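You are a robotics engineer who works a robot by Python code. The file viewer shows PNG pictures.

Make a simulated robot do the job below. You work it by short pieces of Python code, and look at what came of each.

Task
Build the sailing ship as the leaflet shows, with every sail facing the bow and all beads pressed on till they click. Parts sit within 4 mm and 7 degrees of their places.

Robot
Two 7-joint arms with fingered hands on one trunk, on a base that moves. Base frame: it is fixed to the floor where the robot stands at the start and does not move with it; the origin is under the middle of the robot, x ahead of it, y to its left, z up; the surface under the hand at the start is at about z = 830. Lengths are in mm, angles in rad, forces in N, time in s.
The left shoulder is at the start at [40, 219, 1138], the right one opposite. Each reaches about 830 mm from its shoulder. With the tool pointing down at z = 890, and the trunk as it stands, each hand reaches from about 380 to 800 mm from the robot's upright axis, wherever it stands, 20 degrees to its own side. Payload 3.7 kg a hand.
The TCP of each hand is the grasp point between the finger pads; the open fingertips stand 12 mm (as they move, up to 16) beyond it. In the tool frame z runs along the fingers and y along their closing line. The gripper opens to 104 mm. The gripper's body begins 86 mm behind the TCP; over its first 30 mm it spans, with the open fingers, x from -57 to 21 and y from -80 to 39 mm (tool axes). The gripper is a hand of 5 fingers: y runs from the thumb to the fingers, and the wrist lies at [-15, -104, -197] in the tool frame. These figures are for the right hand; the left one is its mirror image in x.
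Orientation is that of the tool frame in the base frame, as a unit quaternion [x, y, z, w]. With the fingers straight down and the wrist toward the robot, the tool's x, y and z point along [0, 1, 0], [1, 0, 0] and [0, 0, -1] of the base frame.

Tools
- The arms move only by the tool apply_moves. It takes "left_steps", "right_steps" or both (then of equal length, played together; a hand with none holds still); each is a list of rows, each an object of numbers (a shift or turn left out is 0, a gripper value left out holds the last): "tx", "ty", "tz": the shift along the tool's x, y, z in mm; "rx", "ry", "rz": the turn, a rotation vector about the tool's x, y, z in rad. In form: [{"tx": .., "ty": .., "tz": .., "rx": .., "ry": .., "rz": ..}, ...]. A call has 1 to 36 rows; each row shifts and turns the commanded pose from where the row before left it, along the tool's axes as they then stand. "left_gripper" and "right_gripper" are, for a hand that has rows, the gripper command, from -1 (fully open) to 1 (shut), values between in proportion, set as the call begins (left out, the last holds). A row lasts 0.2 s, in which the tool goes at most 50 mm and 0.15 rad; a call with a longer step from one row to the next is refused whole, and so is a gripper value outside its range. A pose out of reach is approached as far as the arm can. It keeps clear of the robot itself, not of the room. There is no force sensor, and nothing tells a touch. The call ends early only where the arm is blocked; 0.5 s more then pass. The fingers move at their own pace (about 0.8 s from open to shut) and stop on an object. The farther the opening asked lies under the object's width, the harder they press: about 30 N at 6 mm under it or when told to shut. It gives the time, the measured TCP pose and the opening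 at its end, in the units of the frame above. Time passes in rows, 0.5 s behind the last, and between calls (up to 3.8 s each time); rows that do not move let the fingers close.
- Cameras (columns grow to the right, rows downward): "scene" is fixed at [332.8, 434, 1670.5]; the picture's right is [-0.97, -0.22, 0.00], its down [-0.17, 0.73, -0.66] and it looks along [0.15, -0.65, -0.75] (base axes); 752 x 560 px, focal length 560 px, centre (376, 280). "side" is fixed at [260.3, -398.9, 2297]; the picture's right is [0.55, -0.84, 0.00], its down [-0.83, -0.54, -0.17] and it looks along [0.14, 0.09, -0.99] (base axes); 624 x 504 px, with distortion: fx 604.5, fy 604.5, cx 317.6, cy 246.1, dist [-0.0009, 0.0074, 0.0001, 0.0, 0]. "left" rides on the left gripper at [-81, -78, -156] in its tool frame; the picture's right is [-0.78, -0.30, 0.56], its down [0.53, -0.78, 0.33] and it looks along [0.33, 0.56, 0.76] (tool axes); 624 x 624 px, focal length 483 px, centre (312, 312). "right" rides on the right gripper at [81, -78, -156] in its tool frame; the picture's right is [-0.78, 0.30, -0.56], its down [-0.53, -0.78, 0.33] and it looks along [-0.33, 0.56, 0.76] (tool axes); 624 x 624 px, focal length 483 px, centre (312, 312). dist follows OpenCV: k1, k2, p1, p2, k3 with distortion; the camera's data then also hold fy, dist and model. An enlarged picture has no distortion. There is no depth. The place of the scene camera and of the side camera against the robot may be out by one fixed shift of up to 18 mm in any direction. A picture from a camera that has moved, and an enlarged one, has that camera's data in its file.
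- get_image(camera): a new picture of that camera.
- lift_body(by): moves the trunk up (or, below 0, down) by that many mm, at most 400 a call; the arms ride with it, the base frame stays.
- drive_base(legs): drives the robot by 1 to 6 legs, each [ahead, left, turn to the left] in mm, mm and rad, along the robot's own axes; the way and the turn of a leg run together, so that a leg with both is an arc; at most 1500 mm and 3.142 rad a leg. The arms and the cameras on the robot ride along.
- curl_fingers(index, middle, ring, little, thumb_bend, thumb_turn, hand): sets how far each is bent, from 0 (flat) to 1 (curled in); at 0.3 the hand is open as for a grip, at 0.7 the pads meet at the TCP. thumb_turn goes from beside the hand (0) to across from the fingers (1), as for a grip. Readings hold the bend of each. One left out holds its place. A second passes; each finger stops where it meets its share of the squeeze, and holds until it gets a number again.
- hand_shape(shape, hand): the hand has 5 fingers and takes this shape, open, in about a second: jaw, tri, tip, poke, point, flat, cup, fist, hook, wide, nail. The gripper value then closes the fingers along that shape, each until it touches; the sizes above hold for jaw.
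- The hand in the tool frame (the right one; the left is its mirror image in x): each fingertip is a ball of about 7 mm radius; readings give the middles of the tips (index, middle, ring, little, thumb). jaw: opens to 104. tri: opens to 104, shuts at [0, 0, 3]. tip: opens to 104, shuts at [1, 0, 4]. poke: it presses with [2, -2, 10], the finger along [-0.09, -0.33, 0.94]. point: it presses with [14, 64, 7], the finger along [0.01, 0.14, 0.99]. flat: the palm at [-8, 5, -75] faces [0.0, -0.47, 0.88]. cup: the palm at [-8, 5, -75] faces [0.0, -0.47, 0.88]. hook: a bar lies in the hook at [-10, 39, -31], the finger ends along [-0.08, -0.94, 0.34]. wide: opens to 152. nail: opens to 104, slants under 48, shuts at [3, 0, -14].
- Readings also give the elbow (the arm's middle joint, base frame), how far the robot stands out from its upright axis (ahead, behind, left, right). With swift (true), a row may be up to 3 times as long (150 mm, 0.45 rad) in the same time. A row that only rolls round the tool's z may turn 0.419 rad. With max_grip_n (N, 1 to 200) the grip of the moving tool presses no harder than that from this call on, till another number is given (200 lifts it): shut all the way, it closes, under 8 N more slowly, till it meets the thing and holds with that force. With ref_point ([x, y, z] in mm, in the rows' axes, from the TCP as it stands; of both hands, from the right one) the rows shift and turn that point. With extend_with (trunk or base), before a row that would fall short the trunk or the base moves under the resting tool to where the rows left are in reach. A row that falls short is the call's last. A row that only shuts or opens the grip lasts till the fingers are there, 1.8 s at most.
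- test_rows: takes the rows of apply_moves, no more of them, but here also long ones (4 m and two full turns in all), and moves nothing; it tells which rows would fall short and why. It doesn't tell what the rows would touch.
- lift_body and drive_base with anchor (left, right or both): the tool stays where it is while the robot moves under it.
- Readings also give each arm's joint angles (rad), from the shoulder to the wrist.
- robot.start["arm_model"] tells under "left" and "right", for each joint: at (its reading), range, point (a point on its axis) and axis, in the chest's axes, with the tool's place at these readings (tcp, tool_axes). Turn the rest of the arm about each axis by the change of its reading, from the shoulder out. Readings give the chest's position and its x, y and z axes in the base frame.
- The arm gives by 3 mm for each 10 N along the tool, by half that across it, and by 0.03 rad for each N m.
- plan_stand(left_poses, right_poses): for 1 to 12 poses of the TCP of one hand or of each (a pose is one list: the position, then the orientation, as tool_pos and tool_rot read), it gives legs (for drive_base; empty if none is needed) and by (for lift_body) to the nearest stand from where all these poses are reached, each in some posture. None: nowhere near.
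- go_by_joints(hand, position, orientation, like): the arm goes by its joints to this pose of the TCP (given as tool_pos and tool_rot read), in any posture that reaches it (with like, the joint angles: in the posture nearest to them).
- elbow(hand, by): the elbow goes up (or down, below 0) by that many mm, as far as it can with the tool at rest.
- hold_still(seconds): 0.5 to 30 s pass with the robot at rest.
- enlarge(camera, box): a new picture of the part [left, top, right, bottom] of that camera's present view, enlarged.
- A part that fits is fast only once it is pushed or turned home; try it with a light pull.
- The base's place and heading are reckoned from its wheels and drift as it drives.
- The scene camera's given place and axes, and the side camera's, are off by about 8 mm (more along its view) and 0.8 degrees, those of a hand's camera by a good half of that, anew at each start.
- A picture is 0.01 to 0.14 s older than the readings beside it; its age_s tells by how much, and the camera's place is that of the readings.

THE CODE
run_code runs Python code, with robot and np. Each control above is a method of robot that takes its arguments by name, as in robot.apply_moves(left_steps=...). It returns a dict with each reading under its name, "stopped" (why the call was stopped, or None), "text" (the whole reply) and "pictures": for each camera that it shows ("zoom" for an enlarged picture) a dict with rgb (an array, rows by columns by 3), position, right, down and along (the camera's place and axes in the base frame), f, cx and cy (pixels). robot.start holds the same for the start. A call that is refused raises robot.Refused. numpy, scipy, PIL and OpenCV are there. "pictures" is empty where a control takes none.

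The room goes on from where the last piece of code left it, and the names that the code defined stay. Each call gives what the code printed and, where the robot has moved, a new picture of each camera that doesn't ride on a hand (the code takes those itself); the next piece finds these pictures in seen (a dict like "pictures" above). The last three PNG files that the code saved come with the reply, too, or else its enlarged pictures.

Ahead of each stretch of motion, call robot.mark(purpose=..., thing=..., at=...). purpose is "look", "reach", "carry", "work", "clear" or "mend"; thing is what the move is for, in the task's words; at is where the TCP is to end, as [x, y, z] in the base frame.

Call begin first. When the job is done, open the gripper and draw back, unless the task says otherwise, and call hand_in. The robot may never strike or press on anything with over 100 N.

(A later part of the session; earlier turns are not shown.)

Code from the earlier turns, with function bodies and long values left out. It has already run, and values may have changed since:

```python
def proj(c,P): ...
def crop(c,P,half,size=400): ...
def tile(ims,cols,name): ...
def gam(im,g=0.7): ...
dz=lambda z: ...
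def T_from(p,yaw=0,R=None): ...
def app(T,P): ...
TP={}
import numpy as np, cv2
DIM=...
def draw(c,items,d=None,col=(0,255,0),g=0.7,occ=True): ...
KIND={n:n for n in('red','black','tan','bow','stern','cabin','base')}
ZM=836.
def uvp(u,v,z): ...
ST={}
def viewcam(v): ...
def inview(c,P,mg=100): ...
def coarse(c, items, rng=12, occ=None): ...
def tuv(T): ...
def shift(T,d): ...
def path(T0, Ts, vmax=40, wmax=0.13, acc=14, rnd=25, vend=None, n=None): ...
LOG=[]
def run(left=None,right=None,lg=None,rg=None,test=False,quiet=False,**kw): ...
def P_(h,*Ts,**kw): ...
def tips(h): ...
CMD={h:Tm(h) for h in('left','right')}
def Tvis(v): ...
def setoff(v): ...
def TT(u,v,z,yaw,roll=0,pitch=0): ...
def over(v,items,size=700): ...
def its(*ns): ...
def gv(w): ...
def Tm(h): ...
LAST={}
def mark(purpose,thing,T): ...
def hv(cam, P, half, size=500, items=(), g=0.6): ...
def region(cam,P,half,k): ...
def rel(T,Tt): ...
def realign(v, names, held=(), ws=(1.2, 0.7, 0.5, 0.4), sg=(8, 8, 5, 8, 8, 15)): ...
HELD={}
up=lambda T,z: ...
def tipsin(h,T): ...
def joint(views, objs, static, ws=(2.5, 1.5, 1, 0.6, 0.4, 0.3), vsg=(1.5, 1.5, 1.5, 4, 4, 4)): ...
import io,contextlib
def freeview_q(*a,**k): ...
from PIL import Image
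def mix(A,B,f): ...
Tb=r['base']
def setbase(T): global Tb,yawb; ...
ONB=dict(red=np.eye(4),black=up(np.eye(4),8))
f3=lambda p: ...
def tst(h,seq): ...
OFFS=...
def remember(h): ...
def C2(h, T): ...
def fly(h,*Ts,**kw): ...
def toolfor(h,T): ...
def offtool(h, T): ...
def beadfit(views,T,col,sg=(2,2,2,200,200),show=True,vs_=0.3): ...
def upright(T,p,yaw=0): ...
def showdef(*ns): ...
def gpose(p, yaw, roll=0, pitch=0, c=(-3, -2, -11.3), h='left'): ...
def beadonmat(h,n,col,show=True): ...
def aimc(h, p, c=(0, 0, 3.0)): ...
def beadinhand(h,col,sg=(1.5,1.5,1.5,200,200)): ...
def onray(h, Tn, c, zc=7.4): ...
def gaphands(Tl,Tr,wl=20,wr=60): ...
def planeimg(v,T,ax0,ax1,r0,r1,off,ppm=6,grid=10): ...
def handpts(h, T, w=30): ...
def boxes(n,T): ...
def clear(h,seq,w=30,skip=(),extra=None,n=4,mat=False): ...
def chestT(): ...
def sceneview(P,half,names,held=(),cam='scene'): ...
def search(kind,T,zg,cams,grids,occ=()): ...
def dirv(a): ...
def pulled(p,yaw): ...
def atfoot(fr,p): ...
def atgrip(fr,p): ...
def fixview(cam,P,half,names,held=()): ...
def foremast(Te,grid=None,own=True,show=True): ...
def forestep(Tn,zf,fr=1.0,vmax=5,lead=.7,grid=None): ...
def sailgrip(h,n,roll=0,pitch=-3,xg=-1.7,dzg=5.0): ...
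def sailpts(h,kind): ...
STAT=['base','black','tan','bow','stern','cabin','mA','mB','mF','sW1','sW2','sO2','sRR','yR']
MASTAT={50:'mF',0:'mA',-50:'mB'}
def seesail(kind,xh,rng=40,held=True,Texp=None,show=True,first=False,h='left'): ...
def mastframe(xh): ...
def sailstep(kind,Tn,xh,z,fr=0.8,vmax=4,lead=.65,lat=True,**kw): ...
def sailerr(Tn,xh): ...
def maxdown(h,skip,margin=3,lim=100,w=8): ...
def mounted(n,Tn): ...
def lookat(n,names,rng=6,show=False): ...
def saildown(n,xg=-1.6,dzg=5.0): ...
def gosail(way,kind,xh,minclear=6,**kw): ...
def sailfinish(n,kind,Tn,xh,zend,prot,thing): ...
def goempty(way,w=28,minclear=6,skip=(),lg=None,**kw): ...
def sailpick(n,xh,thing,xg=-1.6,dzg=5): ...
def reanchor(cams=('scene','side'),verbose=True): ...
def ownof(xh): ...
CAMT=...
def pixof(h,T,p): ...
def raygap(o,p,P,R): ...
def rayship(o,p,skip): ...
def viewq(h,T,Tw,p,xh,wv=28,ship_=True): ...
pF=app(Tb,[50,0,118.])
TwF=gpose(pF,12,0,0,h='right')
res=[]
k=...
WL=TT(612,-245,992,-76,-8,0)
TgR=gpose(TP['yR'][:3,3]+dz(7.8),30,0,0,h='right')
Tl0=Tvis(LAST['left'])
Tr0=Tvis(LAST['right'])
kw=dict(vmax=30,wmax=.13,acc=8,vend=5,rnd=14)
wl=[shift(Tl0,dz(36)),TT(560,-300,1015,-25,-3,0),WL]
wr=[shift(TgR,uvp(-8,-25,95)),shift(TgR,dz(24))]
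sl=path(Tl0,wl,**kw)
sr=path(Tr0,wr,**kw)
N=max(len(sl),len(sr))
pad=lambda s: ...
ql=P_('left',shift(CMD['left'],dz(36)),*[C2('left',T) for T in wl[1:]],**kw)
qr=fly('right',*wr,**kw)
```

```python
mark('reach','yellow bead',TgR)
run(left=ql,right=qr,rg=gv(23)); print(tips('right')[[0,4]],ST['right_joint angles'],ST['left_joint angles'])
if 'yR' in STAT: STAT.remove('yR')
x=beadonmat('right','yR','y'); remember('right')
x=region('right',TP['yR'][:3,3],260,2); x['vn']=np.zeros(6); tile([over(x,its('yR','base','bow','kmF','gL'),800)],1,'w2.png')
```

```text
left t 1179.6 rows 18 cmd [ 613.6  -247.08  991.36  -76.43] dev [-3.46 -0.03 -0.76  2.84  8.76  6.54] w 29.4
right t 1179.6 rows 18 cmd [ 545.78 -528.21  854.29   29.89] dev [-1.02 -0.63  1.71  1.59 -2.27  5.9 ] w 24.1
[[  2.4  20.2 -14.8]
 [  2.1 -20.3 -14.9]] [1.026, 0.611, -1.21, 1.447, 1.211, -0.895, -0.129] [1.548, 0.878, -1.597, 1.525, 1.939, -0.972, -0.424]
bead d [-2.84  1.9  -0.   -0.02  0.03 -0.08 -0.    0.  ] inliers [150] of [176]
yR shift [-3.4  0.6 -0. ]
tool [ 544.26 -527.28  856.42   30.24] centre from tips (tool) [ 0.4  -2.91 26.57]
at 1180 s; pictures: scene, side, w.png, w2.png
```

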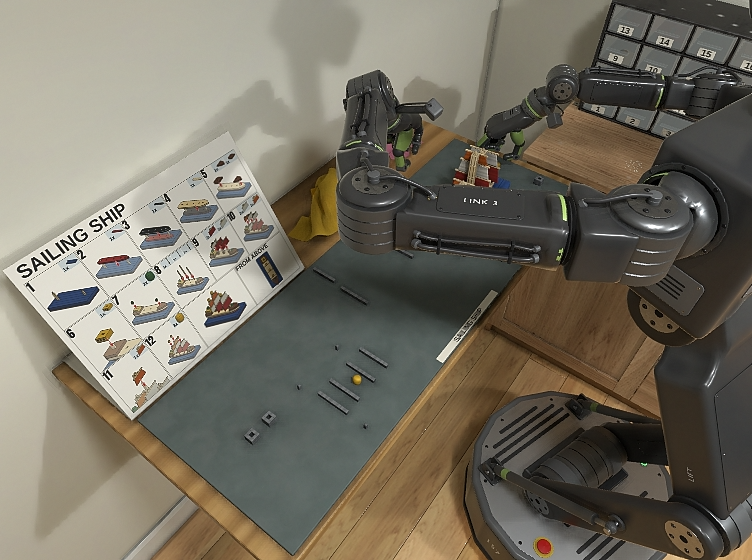

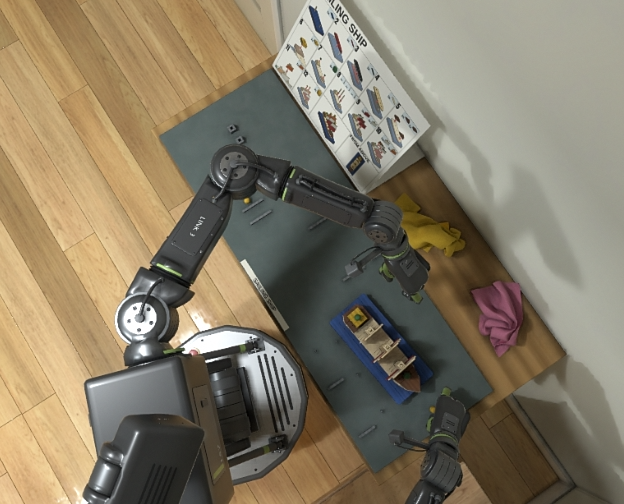

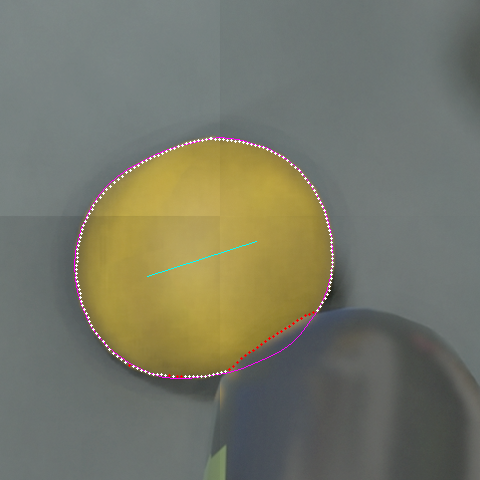

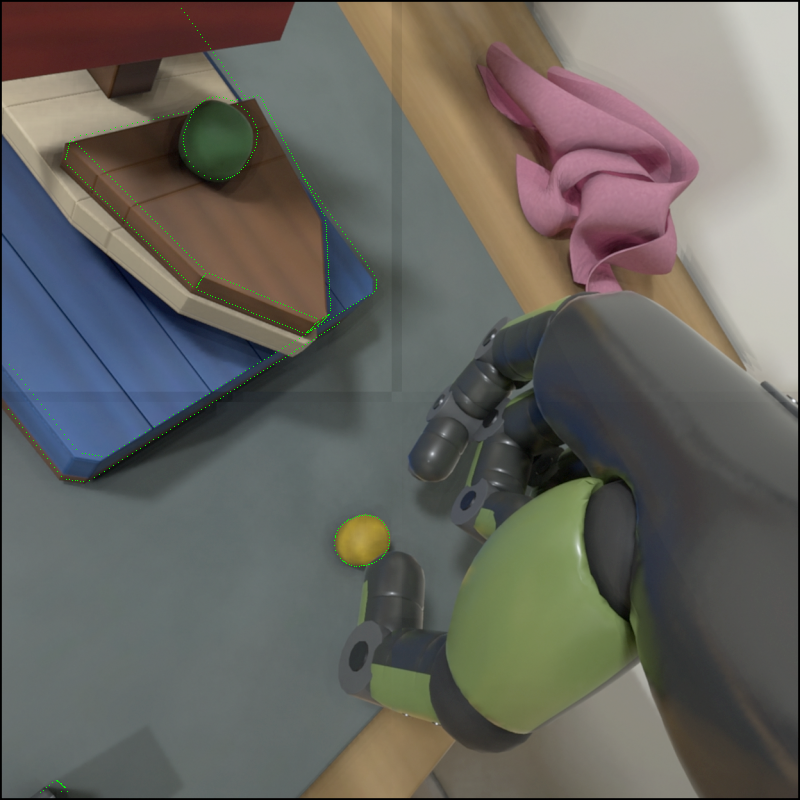

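```python
x=freeview_q('right',app(Tb,[130,0,0.]),230,4,STAT+['kmF','gL'],rng=4); print(x['vn'].round(2))
T2=beadfit([x],TP['yR'],'y',sg=(3,3,.05,1,1),show=False,vs_=0.02)
print('free',(app(np.linalg.inv(Tvis(x)),up(T2,7.4)[:3,3])-tips('right')[[0,4]].mean(0)).round(2),tuv(Tvis(x)),tuv(T2))
xl=freeview_q('left',app(Tb,[30,0,60.]),170,6,STAT,rng=8); LAST['left']=xl; setoff(xl); remember('left'); print(xl['vn'].round(2))
tile([over(x,its('base','bow','kmF','gL','tan'),750),over(xl,its(*STAT),750)],2,'w.png')
```

```text
[ 0.6  -1.29 -0.44 -3.38  2.92  1.17]
bead d [ 1.16 -0.79  0.   -0.01  0.02 -0.12  0.   -0.  ] inliers [148] of [174]
free [-0.19 -2.37 27.84] [ 544.86 -527.27  857.69   30.03] [ 541.76 -526.71  837.29  113.5 ]
[-0.59  0.62 -0.34 -2.79  1.36  2.31]
at 1180 s; pictures: w.png
```

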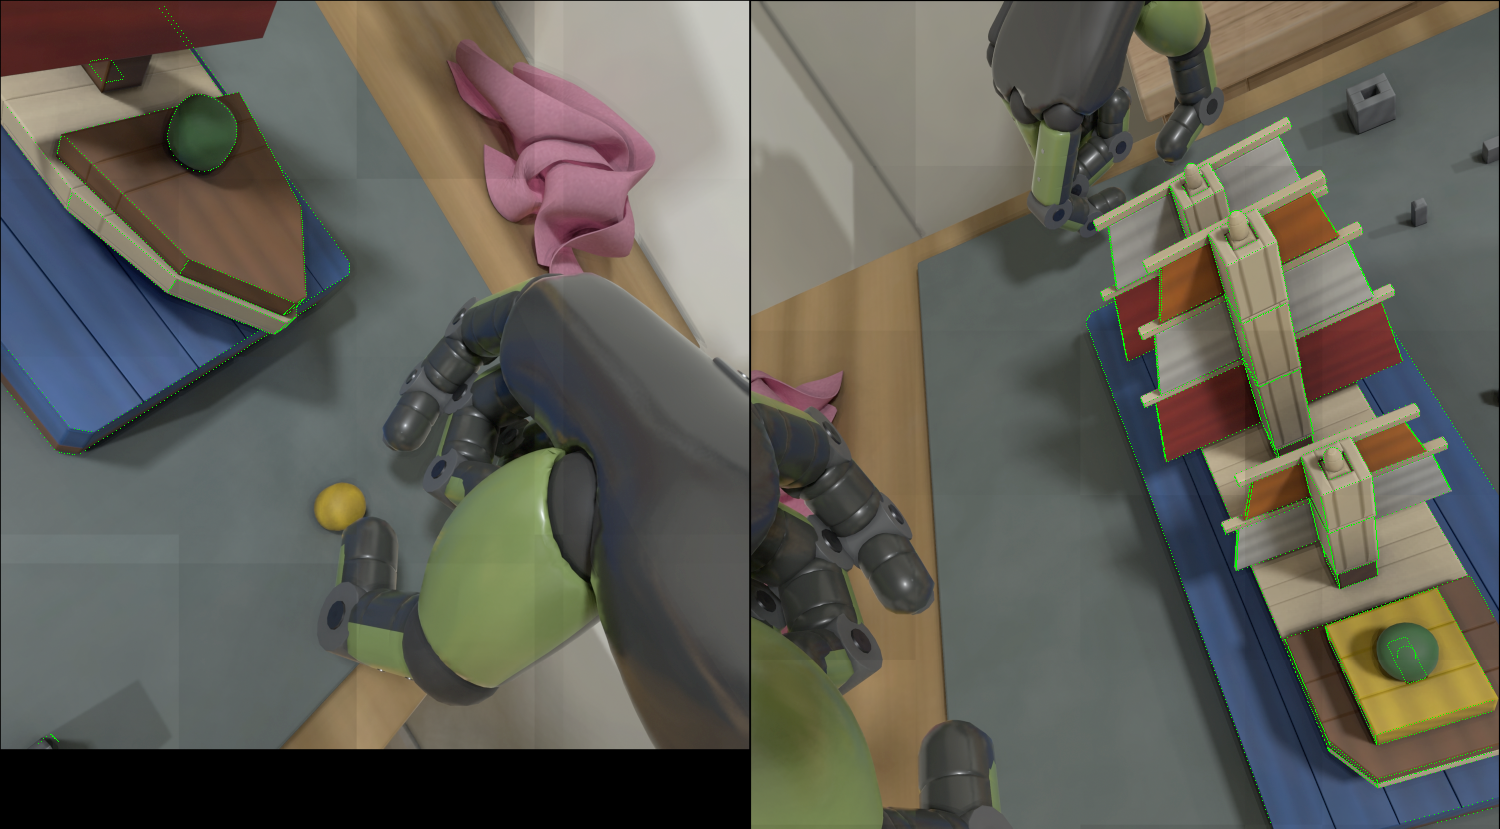

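```python
vnR=x['vn'].copy(); LAST['right']=x; setoff(x); TP['yR']=T2
Tg=aimc('right',TP['yR'][:3,3]+dz(7.8),(0,0,2.9)); print(tuv(Tg))
run(right=P_('right',shift(Tg,dz(15)),Tg,vmax=8,acc=5,vend=3,rnd=3))
def beadfree(h,n,P,half,names,vn0=None):
    x=freeview_q(h,P,half,4,names,rng=3,vn0=vn0); LAST[h]=x; setoff(x); print(x['vn'].round(2))
    T=beadfit([x],TP[n],'y',sg=(3,3,.05,1,1),vs_=0.02); print(n,'shift',f3(T[:3,3]-TP[n][:3,3])); TP[n]=T
    print('tool',tuv(Tvis(x)),'centre from tips (tool)',offtool(h,up(T,7.4)).round(2),'tips z',app(Tvis(x),tips(h))[[0,4],2]-ZM); return x
x=beadfree('right','yR',app(Tb,[130,0,0.]),230,STAT+['kmF','gL'],vnR)
tile([hv('right',TP['yR'][:3,3]+dz(8),32,700,its('yR'))],1,'w2.png')
```

```text
[ 543.88 -529.59  829.75   29.89]
right t 1180.9 rows 5 cmd [ 543.88 -529.59  829.75   29.89] dev [-1.01 -0.94  2.15  1.59 -2.27  5.9 ] w 24.1
[ 0.6  -0.69 -0.03 -5.61  0.22  1.51]
bead d [-0.14 -0.02  0.   -0.07  0.04 -0.18  0.    0.  ] inliers [146] of [178]
yR shift [-0.1 -0.1  0. ]
tool [ 542.36 -529.58  833.13   30.01] centre from tips (tool) [0.52 0.83 3.28] tips z [10.64 10.73]
at 1181 s; pictures: scene, side, w.png, w2.png
```

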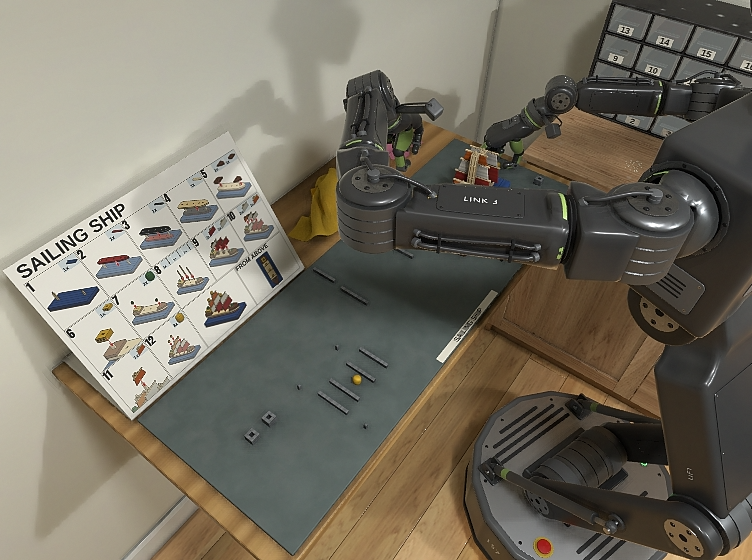

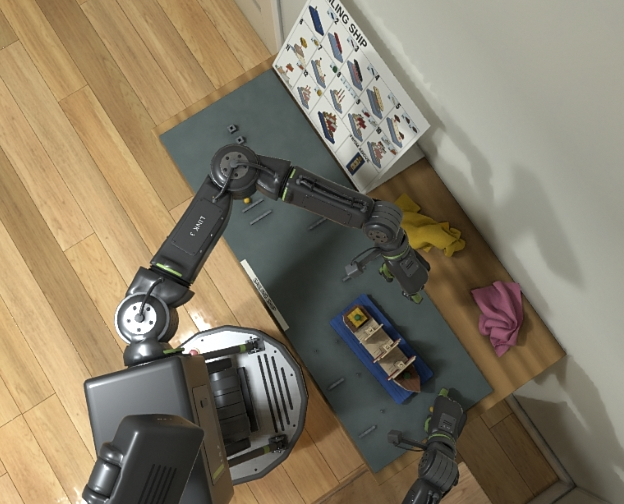

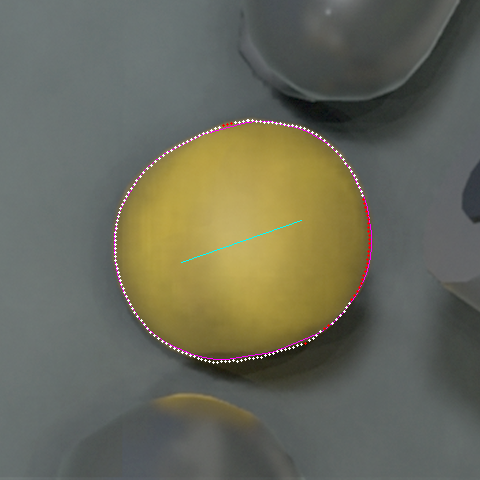

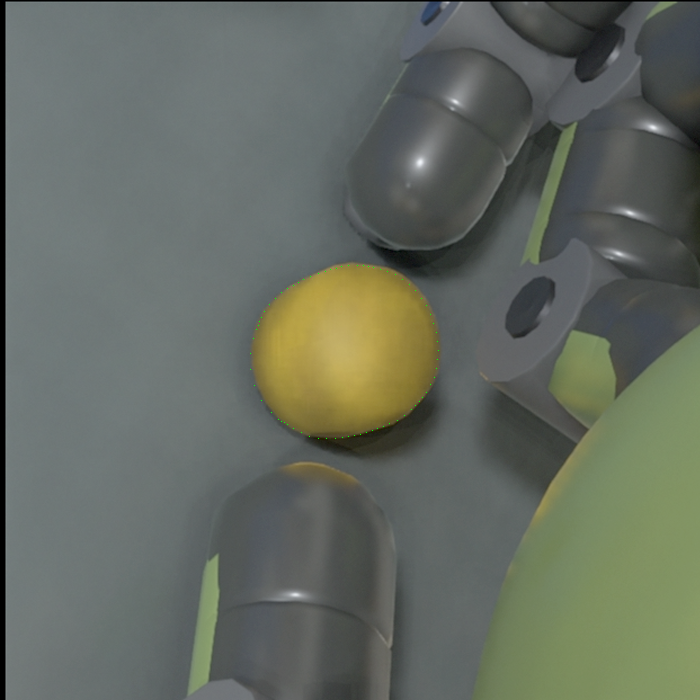

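```python
T0_=Tvis(LAST['right'])
run(right=[CMD['right']]*2,rg=1,max_grip_n=5); print(tips('right')[[0,4]])
mark('carry','yellow bead',gpose(app(Tb,[50,0,118.]),12,h='right'))
run(right=[shift(CMD['right'],dz(z)) for z in(5,12,20,25)]); print(tips('right')[[0,4]])
Tp=TP.pop('yR'); HELD['right']=np.linalg.inv(T0_)@Tp
Tn=beadinhand('right','y'); Tn=onray('right',Tn,(0,0,3)); print(offtool('right',up(Tn,7.4)),'axis in tool',HELD['right'][:3,2].round(3))
tile([hv('right',Tn[:3,3]+dz(8),32,700)],1,'w2.png')
```

```text
right t 1182.6 rows 2 cmd [ 543.88 -529.59  829.75   29.89] dev [-0.91 -0.9   2.35  1.59 -2.27  5.9 ] w 9.6
[[  3.   10.9 -13.3]
 [  2.7 -14.  -15.6]]
right t 1183.8 rows 4 cmd [ 543.88 -529.59  854.75   29.89] dev [-1.39 -0.57  1.95  1.59 -2.27  5.9 ] w 9.5
[[  3.   10.9 -13.3]
 [  2.9 -14.4 -14.9]]
bead d [-0.22 -0.03  0.53 14.   81.1  -0.14  0.   -0.  ] inliers [132] of [177]
axis uv 78.0 17.0 centre from tips [-0.2   2.34  2.01]
[-0.08  2.23  1.79] axis in tool [-0.02  0.08 -1.  ]
at 1184 s; pictures: scene, side, w.png, w2.png
```

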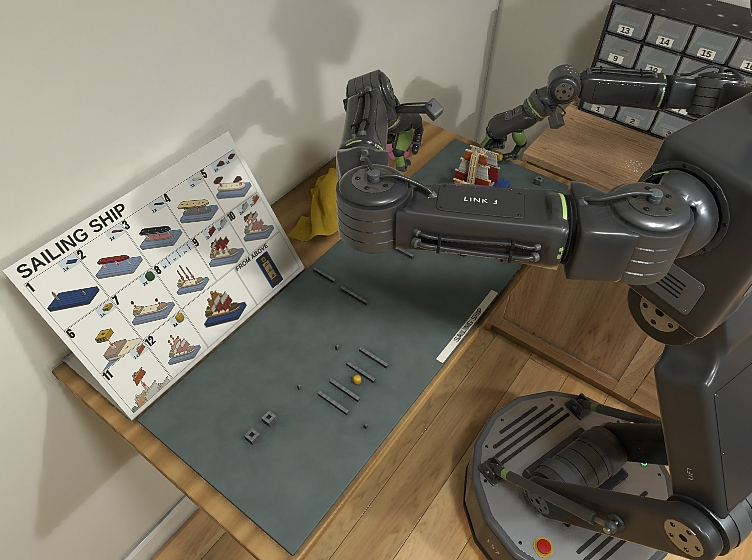

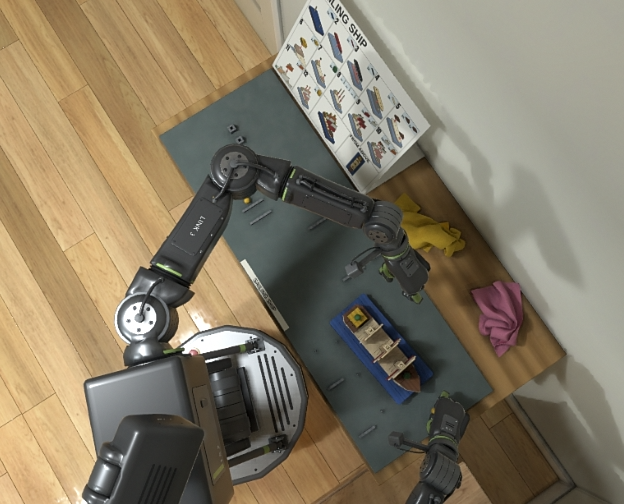

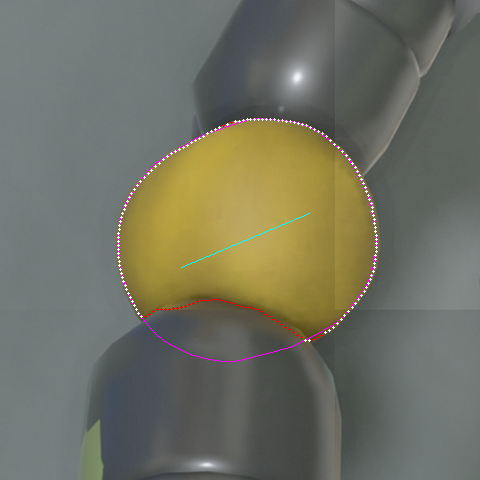

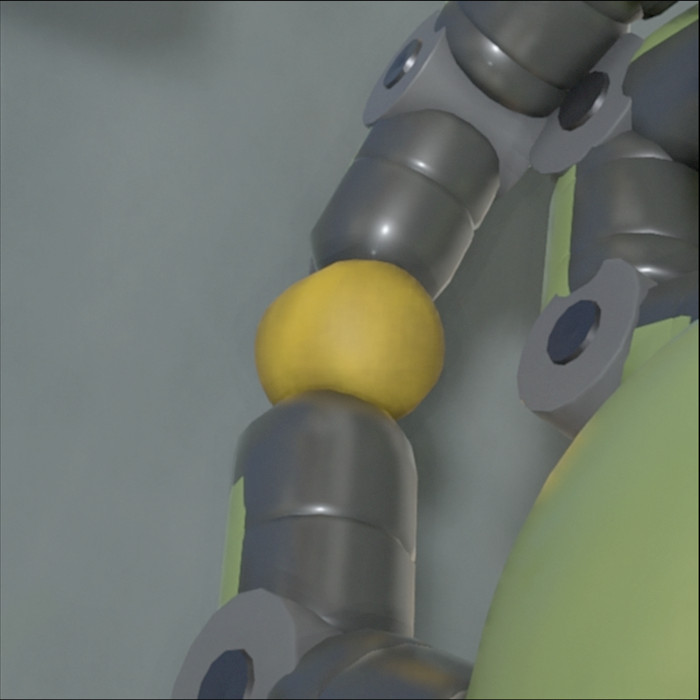

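```python
def pinof(xh): 
    n=MASTAT[xh]; return app(np.linalg.inv(Tb)@TP[n],[0,0,DIM['ml'+KIND[n][4]]+6.1])
print([pinof(x_).round(2) for x_ in(50,0,-50)])
Tt=upright(Tn,app(Tb,pinof(50)+dz(7)),-20); Tw=toolfor('right',Tt); print(tuv(Tw),f3(Tw[:3,2]*100),'gap',gaphands(Tm('left'),Tw,28,15))
T0_=Tvis(LAST['right']); way=[shift(mix(T0_,Tw,.25),dz(75)),shift(Tw,uvp(3,-28,26)),shift(Tw,dz(14)),Tw]; kw=dict(vmax=30,wmax=.1,acc=7,vend=4,rnd=16)
sq=path(T0_,way,**kw); clear('right',sq[:-2],w=15,extra=[list(app(HELD['right'],[0,0,7.4]))+[8]]); seq=fly('right',*way,**kw); tst('right',seq)
```

```text
[array([ 50.21,   0.06, 118.33]), array([  0.56,  -0.23, 142.1 ]), array([-49.53,  -0.11, 102.23])]
[ 527.07 -394.32  981.79   10.21] [  8.2  -0.8 -99.7] gap 87.0
clear [((15.2, 11, 28), 'mF'), ((23.3, 11, 28), 'sW1'), ((33.1, 11, 2), 'sOL'), ((35.0, 2, 2), 'bow')]
14 every row is in reach
right
at 1184 s; pictures: scene, side
```

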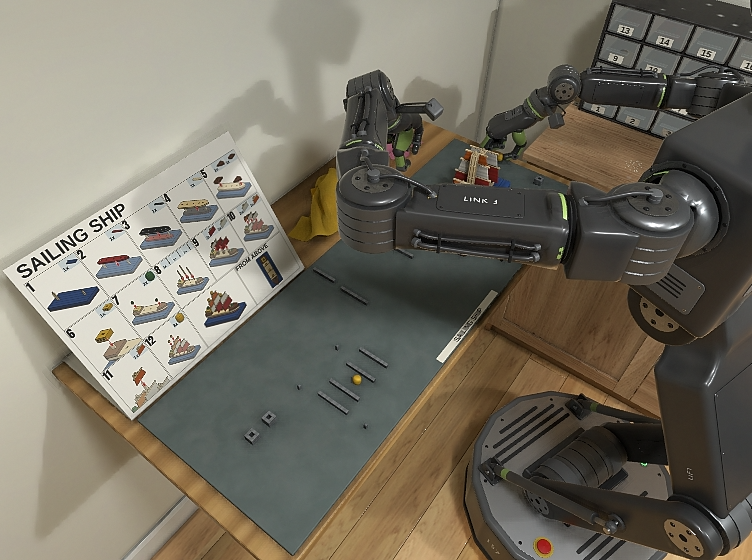

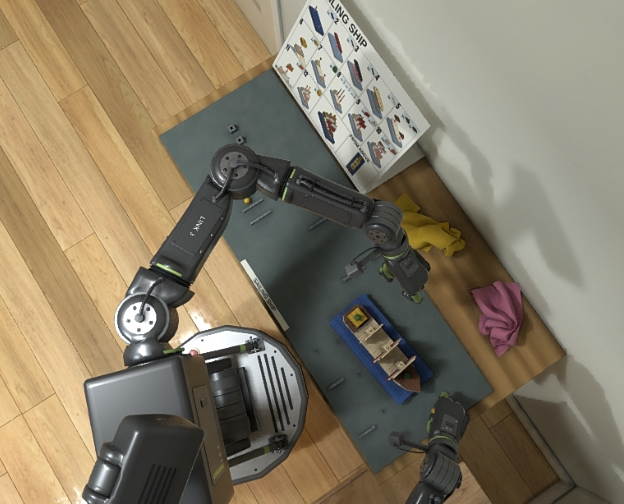

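```python
run(right=seq); print(tips('right')[[0,4]])
def seeb(h,xh,held=True,Texp=None,tsg=80,rng=3,first=False,psg=1.5,free=False):
    ho='left' if h=='right' else 'right'; st=STAT; P=app(Tb,[xh*.8,0,75.]); vs=[]
    if held:
        x=region(h,P,190,4); x['vn']=np.zeros(6); Te=Tvis(x)@HELD[h]
        s,z=coarse(viewcam(x),[(KIND[n],TP[n]) for n in st if inview(viewcam(x),TP[n][:3,3],30)],rng+1,[('bead',Te)]); x['vn'][:2]-=s
        with contextlib.redirect_stdout(io.StringIO()): realign(x,st,[('bead',Te)],ws=(2.5,1.5,1,.6,.4),sg=(3,3,3,6,6,6))
        Texp=Tvis(x)@HELD[h]; vs.append(x)
    else: vs.append(freeview_q(h,P,190,4,st,[('bead',Texp)],rng=rng))
    vs.append(freeview_q(ho,app(Tb,[xh*.6,0,70.]),160,6,st,[('bead',Texp)],rng=7 if first else 2,vn0=None if first else LAST[ho]['vn']))
    objs=dict(base=['base',Tb,(1,1,.05,.3,.3,8),None])
    for n in st:
        if n in ONB:
            zs=3 if free and n in ownof(xh) else .1
            objs[n]=[KIND[n],ONB[n],(.1,.1,zs,6,6,10) if KIND[n][:4]=='mast' else (.3,.3,zs,8,8,40) if KIND[n][:4]=='sail' else (.1,.1,.05,1,1,2),'base']
    with contextlib.redirect_stdout(io.StringIO()): q=joint(vs,objs,[n for n in st if n!='base' and n not in ONB],ws=(2,1.2,.8,.5,.3))
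    mv=rel(q['base'],Tb)[[0,1,5]]
    for n in st:
        if n in ONB and KIND[n][:4] in('mast','sail'): ONB[n]=np.linalg.inv(q['base'])@q[n]
    setbase(q['base'])
    for v_ in vs: LAST[v_['cam']]=v_; setoff(v_)
    if held: Texp=Tvis(LAST[h])@HELD[h]
    Tn=beadfit(vs,Texp,'y',sg=(psg,psg,1.5,tsg,tsg))
    if held: HELD[h]=np.linalg.inv(Tvis(LAST[h]))@Tn
    top=max((n for n in ownof(xh) if KIND[n][:4]=='sail'),key=lambda n:ONB[n][2,3]); ps=app(ONB[top],[0,0,DIM['h'+KIND[top][4]]])
    print('base moved',mv,'pin',pinof(xh).round(2),'sleeve top',ps.round(2),'\nbead',rel(Tn,Tb)[:3],'axis',((Tb[:3,:3].T@Tn[:3,2])[:2]*1000).round(),'tips',tipsin(h,Tb)[[0,4]].round(1).tolist(),'t',ST['time'])
    tile([draw(dict(crop(viewcam(v_),app(Tn,[0,0,1.]),28,600),mask=None),its(MASTAT[xh],top),g=.6) for v_ in vs],2,'w2.png')
    return Tn,vs
Tn,vs=seeb('right',50,tsg=120,rng=5); remember('right')
```

```text
right t 1187.1 rows 14 cmd [ 526.24 -394.6   978.79   10.11] dev [-2.4  -0.6   2.41 -1.98 -2.29  3.35] w 0.0
[[  5.1   3.6 -13.9]
 [  2.5  -6.8 -15. ]]
bead d [  -0.88    1.56    0.95 -381.85  547.31   -3.77   -0.63    0.65   -1.07    0.17] inliers [34, 108] of [353, 521]
base moved [ 0.45 -0.07  2.31] pin [ 50.17  -0.1  118.35] sleeve top [ 49.85  -0.18 110.12] 
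bead [ 49.49  -6.19 128.27] axis [-332.  519.] tips [[46.3, 1.1, 135.0], [49.6, -9.2, 135.3]] t 1187.1
at 1187 s; pictures: scene, side, w.png, w2.png
```

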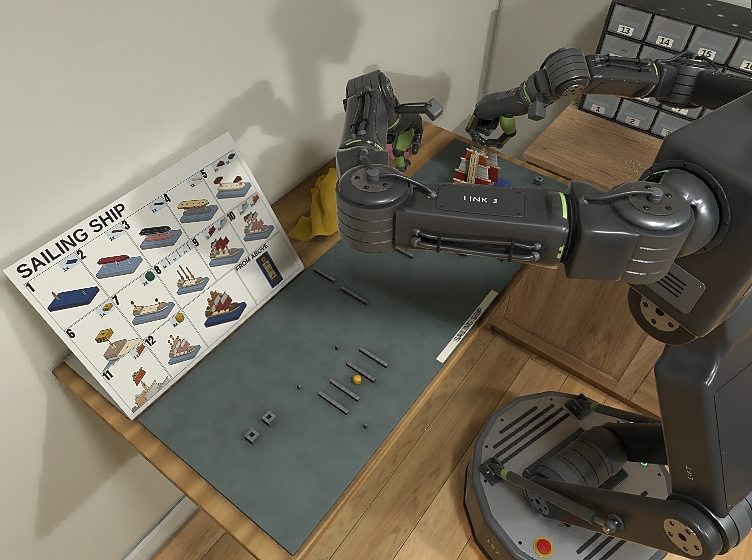

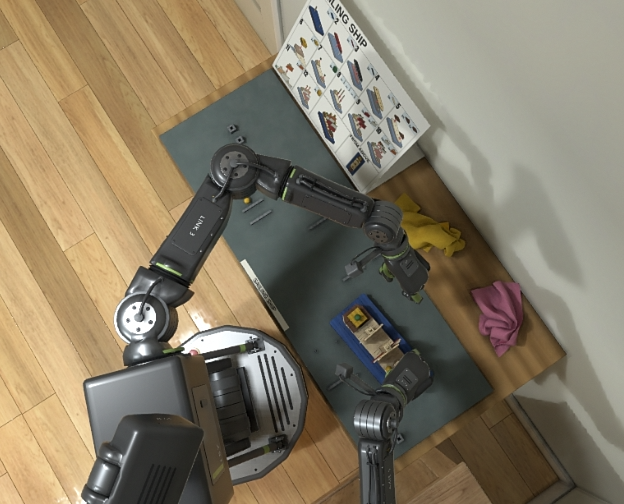

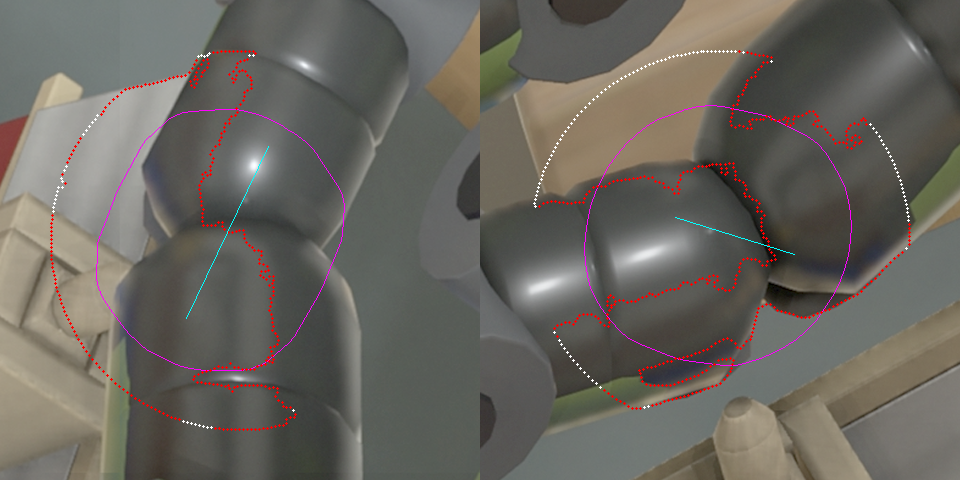

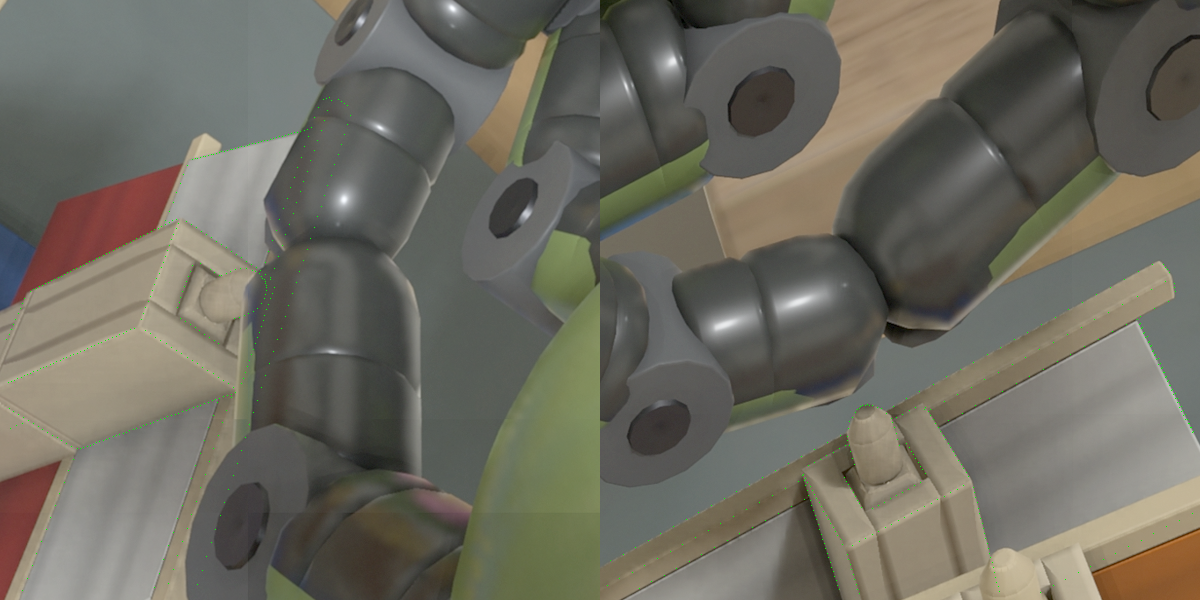

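```python
HELD.pop('right',None)
ims=[robot.get_image(camera=c)['pictures'][c]['rgb'] for c in('left','right')]
tile(ims,2,'w.png')
z=robot.enlarge(camera='side',box=[300,290,560,500])['pictures']['zoom']; Image.fromarray(z['rgb']).resize((1248,1008),Image.LANCZOS).save('w2.png')
z=robot.enlarge(camera='scene',box=[380,80,620,260])['pictures']['zoom']; Image.fromarray(z['rgb']).resize((1200,900),Image.LANCZOS).save('w3.png')
```

```text
at 1187 s; pictures: w.png, w2.png, w3.png
```

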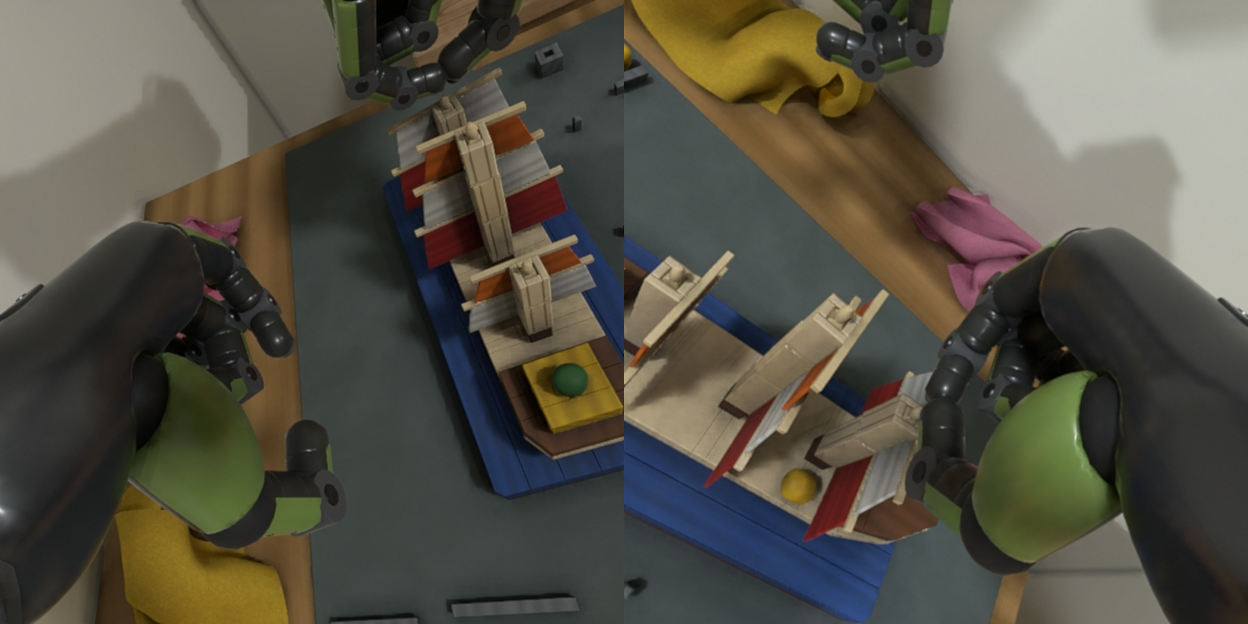

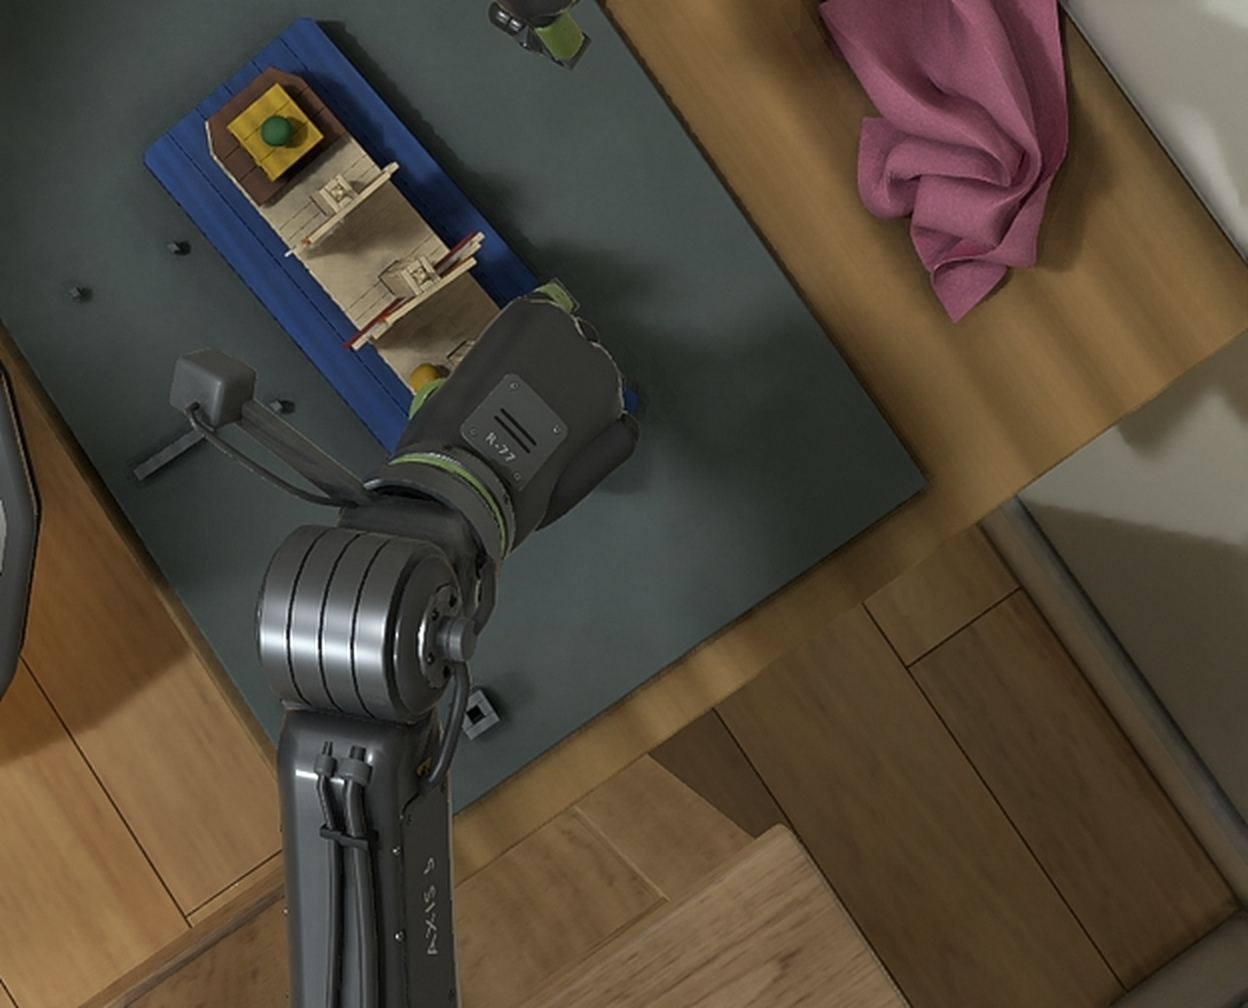

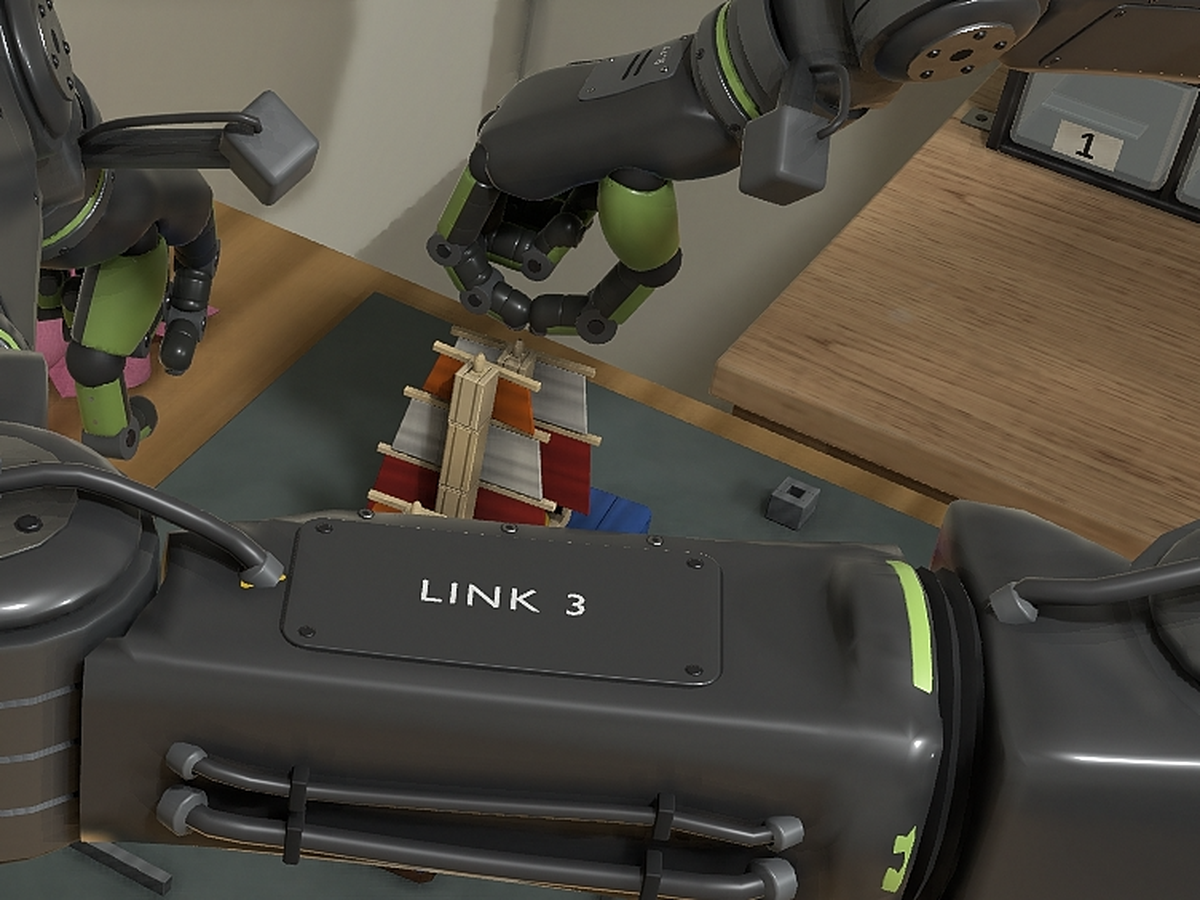

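```python
xr=freeview_q('right',app(Tb,[40,-10,50.]),190,6,STAT,rng=3); LAST['right']=xr; setoff(xr)
c=viewcam(xr); 
g=robot.get_image(camera='right')['pictures']['right']
d=np.array(g['along'])+np.array(g['right'])*(175-312)/483+np.array(g['down'])*(486-312)/483
print(c.keys())
best=None
for X in np.arange(20,60,1.):
    for Y in np.arange(-32,0,1.):
        cc=crop(c,app(Tb,[X,Y,31.4]),3,12)['rgb'].astype(float); s=(np.minimum(cc[...,0],cc[...,1])-cc[...,2]).mean()/(cc[...,1].mean()+8)
        if best is None or s>best[0]: best=(s,X,Y)
print(best)
pb=app(Tb,[best[1],best[2],31.4])
cc=crop(c,pb,18,900); Image.fromarray(gam(cc['rgb'],.55)).save('w.png')
```

```text
dict_keys(['position', 'right', 'down', 'along', 'f', 'cx', 'cy', 'age_s', 'rgb', 'fy', 'cam', 'st', 'TP', 'mask', 'vn', '_f'])
(np.float64(0.6953101543265479), np.float64(49.0), np.float64(-25.0))
at 1187 s; pictures: w.png
```

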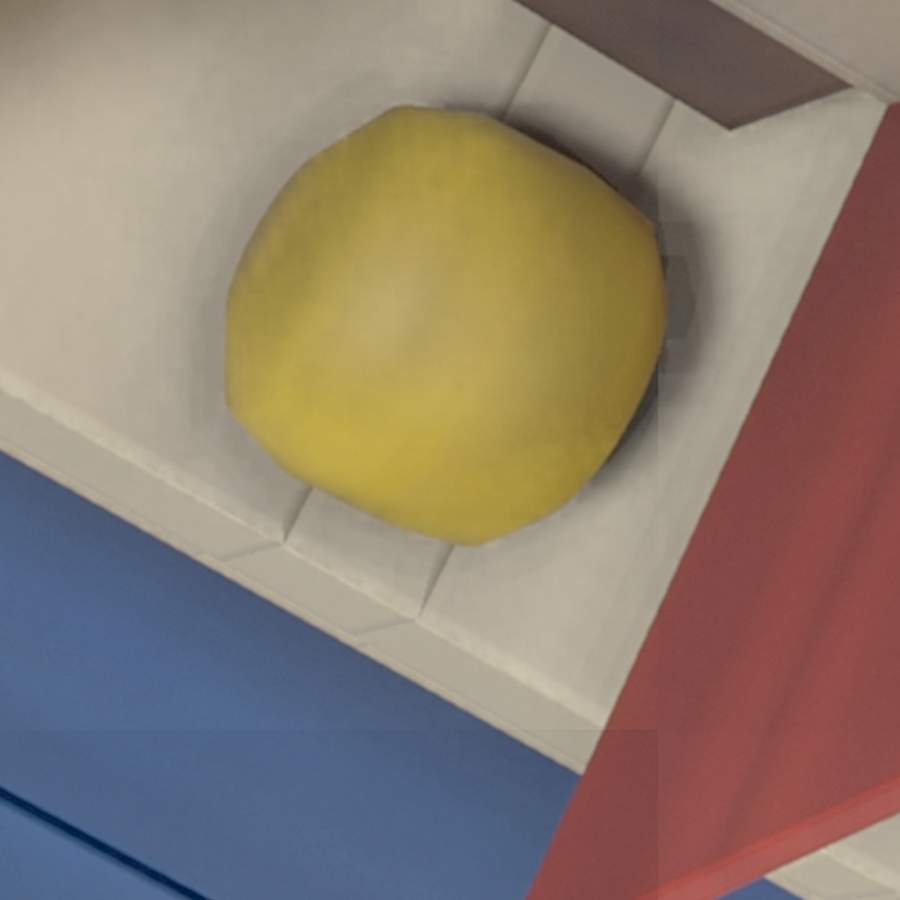

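```python
def lying(p,az,tilt=0):
    z=Tb[:3,:3]@np.array([np.cos(az)*np.cos(tilt),np.sin(az)*np.cos(tilt),np.sin(tilt)]); y=np.array([0,0,1.]); x=np.cross(y,z); x/=np.linalg.norm(x); y=np.cross(z,x)
    return up(T_from(p,R=np.c_[x,y,z]),-7.35)
T0=lying(app(Tb,[48.5,-24,31.45]),-np.pi/2)
showdef('dT','up','Tvis','viewcam')
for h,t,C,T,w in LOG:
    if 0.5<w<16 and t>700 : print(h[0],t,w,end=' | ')
```

```text
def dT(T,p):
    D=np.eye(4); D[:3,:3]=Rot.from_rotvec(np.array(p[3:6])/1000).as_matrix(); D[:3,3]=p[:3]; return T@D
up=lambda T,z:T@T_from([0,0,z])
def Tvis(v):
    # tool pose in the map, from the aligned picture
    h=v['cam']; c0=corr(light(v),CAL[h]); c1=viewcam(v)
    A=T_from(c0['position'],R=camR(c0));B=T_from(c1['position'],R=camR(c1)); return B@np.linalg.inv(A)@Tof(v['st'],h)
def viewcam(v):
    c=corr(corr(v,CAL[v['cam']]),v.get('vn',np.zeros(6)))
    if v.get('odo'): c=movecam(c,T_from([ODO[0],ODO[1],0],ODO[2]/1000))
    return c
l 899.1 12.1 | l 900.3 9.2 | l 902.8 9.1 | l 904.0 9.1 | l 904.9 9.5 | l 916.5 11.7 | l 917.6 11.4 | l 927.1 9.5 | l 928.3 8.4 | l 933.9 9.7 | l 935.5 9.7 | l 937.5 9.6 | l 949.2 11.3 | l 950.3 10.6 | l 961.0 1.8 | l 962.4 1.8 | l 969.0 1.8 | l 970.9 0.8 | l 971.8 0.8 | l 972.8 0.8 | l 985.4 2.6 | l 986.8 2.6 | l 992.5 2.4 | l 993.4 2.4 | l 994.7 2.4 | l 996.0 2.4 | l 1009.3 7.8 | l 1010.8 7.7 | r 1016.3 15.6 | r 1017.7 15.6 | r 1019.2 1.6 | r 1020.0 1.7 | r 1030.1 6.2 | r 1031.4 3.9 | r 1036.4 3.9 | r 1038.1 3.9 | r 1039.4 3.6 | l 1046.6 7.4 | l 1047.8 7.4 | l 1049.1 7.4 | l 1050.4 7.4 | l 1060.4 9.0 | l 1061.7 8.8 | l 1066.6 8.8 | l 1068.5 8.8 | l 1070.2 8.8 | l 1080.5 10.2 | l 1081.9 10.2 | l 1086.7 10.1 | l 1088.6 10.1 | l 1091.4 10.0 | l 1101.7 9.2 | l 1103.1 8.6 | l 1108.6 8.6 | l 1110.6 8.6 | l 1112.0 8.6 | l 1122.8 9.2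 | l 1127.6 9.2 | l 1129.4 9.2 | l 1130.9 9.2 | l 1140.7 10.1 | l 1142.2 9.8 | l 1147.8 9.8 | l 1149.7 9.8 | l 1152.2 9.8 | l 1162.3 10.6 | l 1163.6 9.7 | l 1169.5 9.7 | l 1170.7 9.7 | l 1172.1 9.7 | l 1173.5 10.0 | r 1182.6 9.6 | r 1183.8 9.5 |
at 1187 s; pictures: none, as the robot has not moved
```

```python
def tipsover(v,h,Tv,half=24,size=700,tp=None,r=7.0):
    tp=tips(h) if tp is None else tp; P=app(Tv,tp[[0,4]]); c=crop(viewcam(v),P.mean(0),half,size); im=gam(c['rgb'],.5).copy()
    for p in P:
        q=proj(c,p[None])[0]; rr=r*c['f']/np.linalg.norm(p-np.array(c['position'])); cv2.circle(im,(int(q[0]),int(q[1])),int(rr),(255,0,255),1); cv2.circle(im,(int(q[0]),int(q[1])),3,(255,0,255),-1)
    return im
xl=LAST['left']; Tvr=Tvis(LAST['right']); Tvl=Tvis(xl)
xl2=region('left',app(Tvl,[0,0,-14]),50,6); xl2['vn']=xl['vn'].copy()
xr2=region('right',app(Tvl,[0,0,-14]),50,6); xr2['vn']=xr['vn'].copy()
tile([tipsover(xr,'right',Tvr),tipsover(xl,'right',Tvr),tipsover(xl2,'left',Tvl,36),tipsover(xr2,'left',Tvl,36)],2,'w2.png')
def beadlie(views,T0,sg=(3,.05,3,40,300),show=True):
    return beadfit(views,T0,'y',sg=sg,vs_=0.02,show=show)
for az in(-np.pi/2,np.pi/2):
    T=beadlie([xr],lying(app(Tb,[48.5,-24,31.45]),az)); print(rel(up(T,7.35),Tb)[:3],(Tb[:3,:3].T@T[:3,2]).round(3))
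```

```text
bead d [-2.14  0.   -4.13 18.73 72.56 -0.88  0.   -0.  ] inliers [64] of [181]
[ 46.38 -19.87  31.45] [ 0.07 -1.   -0.02]
bead d [  1.97   0.     1.83 -27.07  59.8   -0.91   0.    -0.  ] inliers [78] of [181]
[ 46.51 -22.17  31.46] [-0.06  1.    0.03]
at 1187 s; pictures: w2.png, w.png
```

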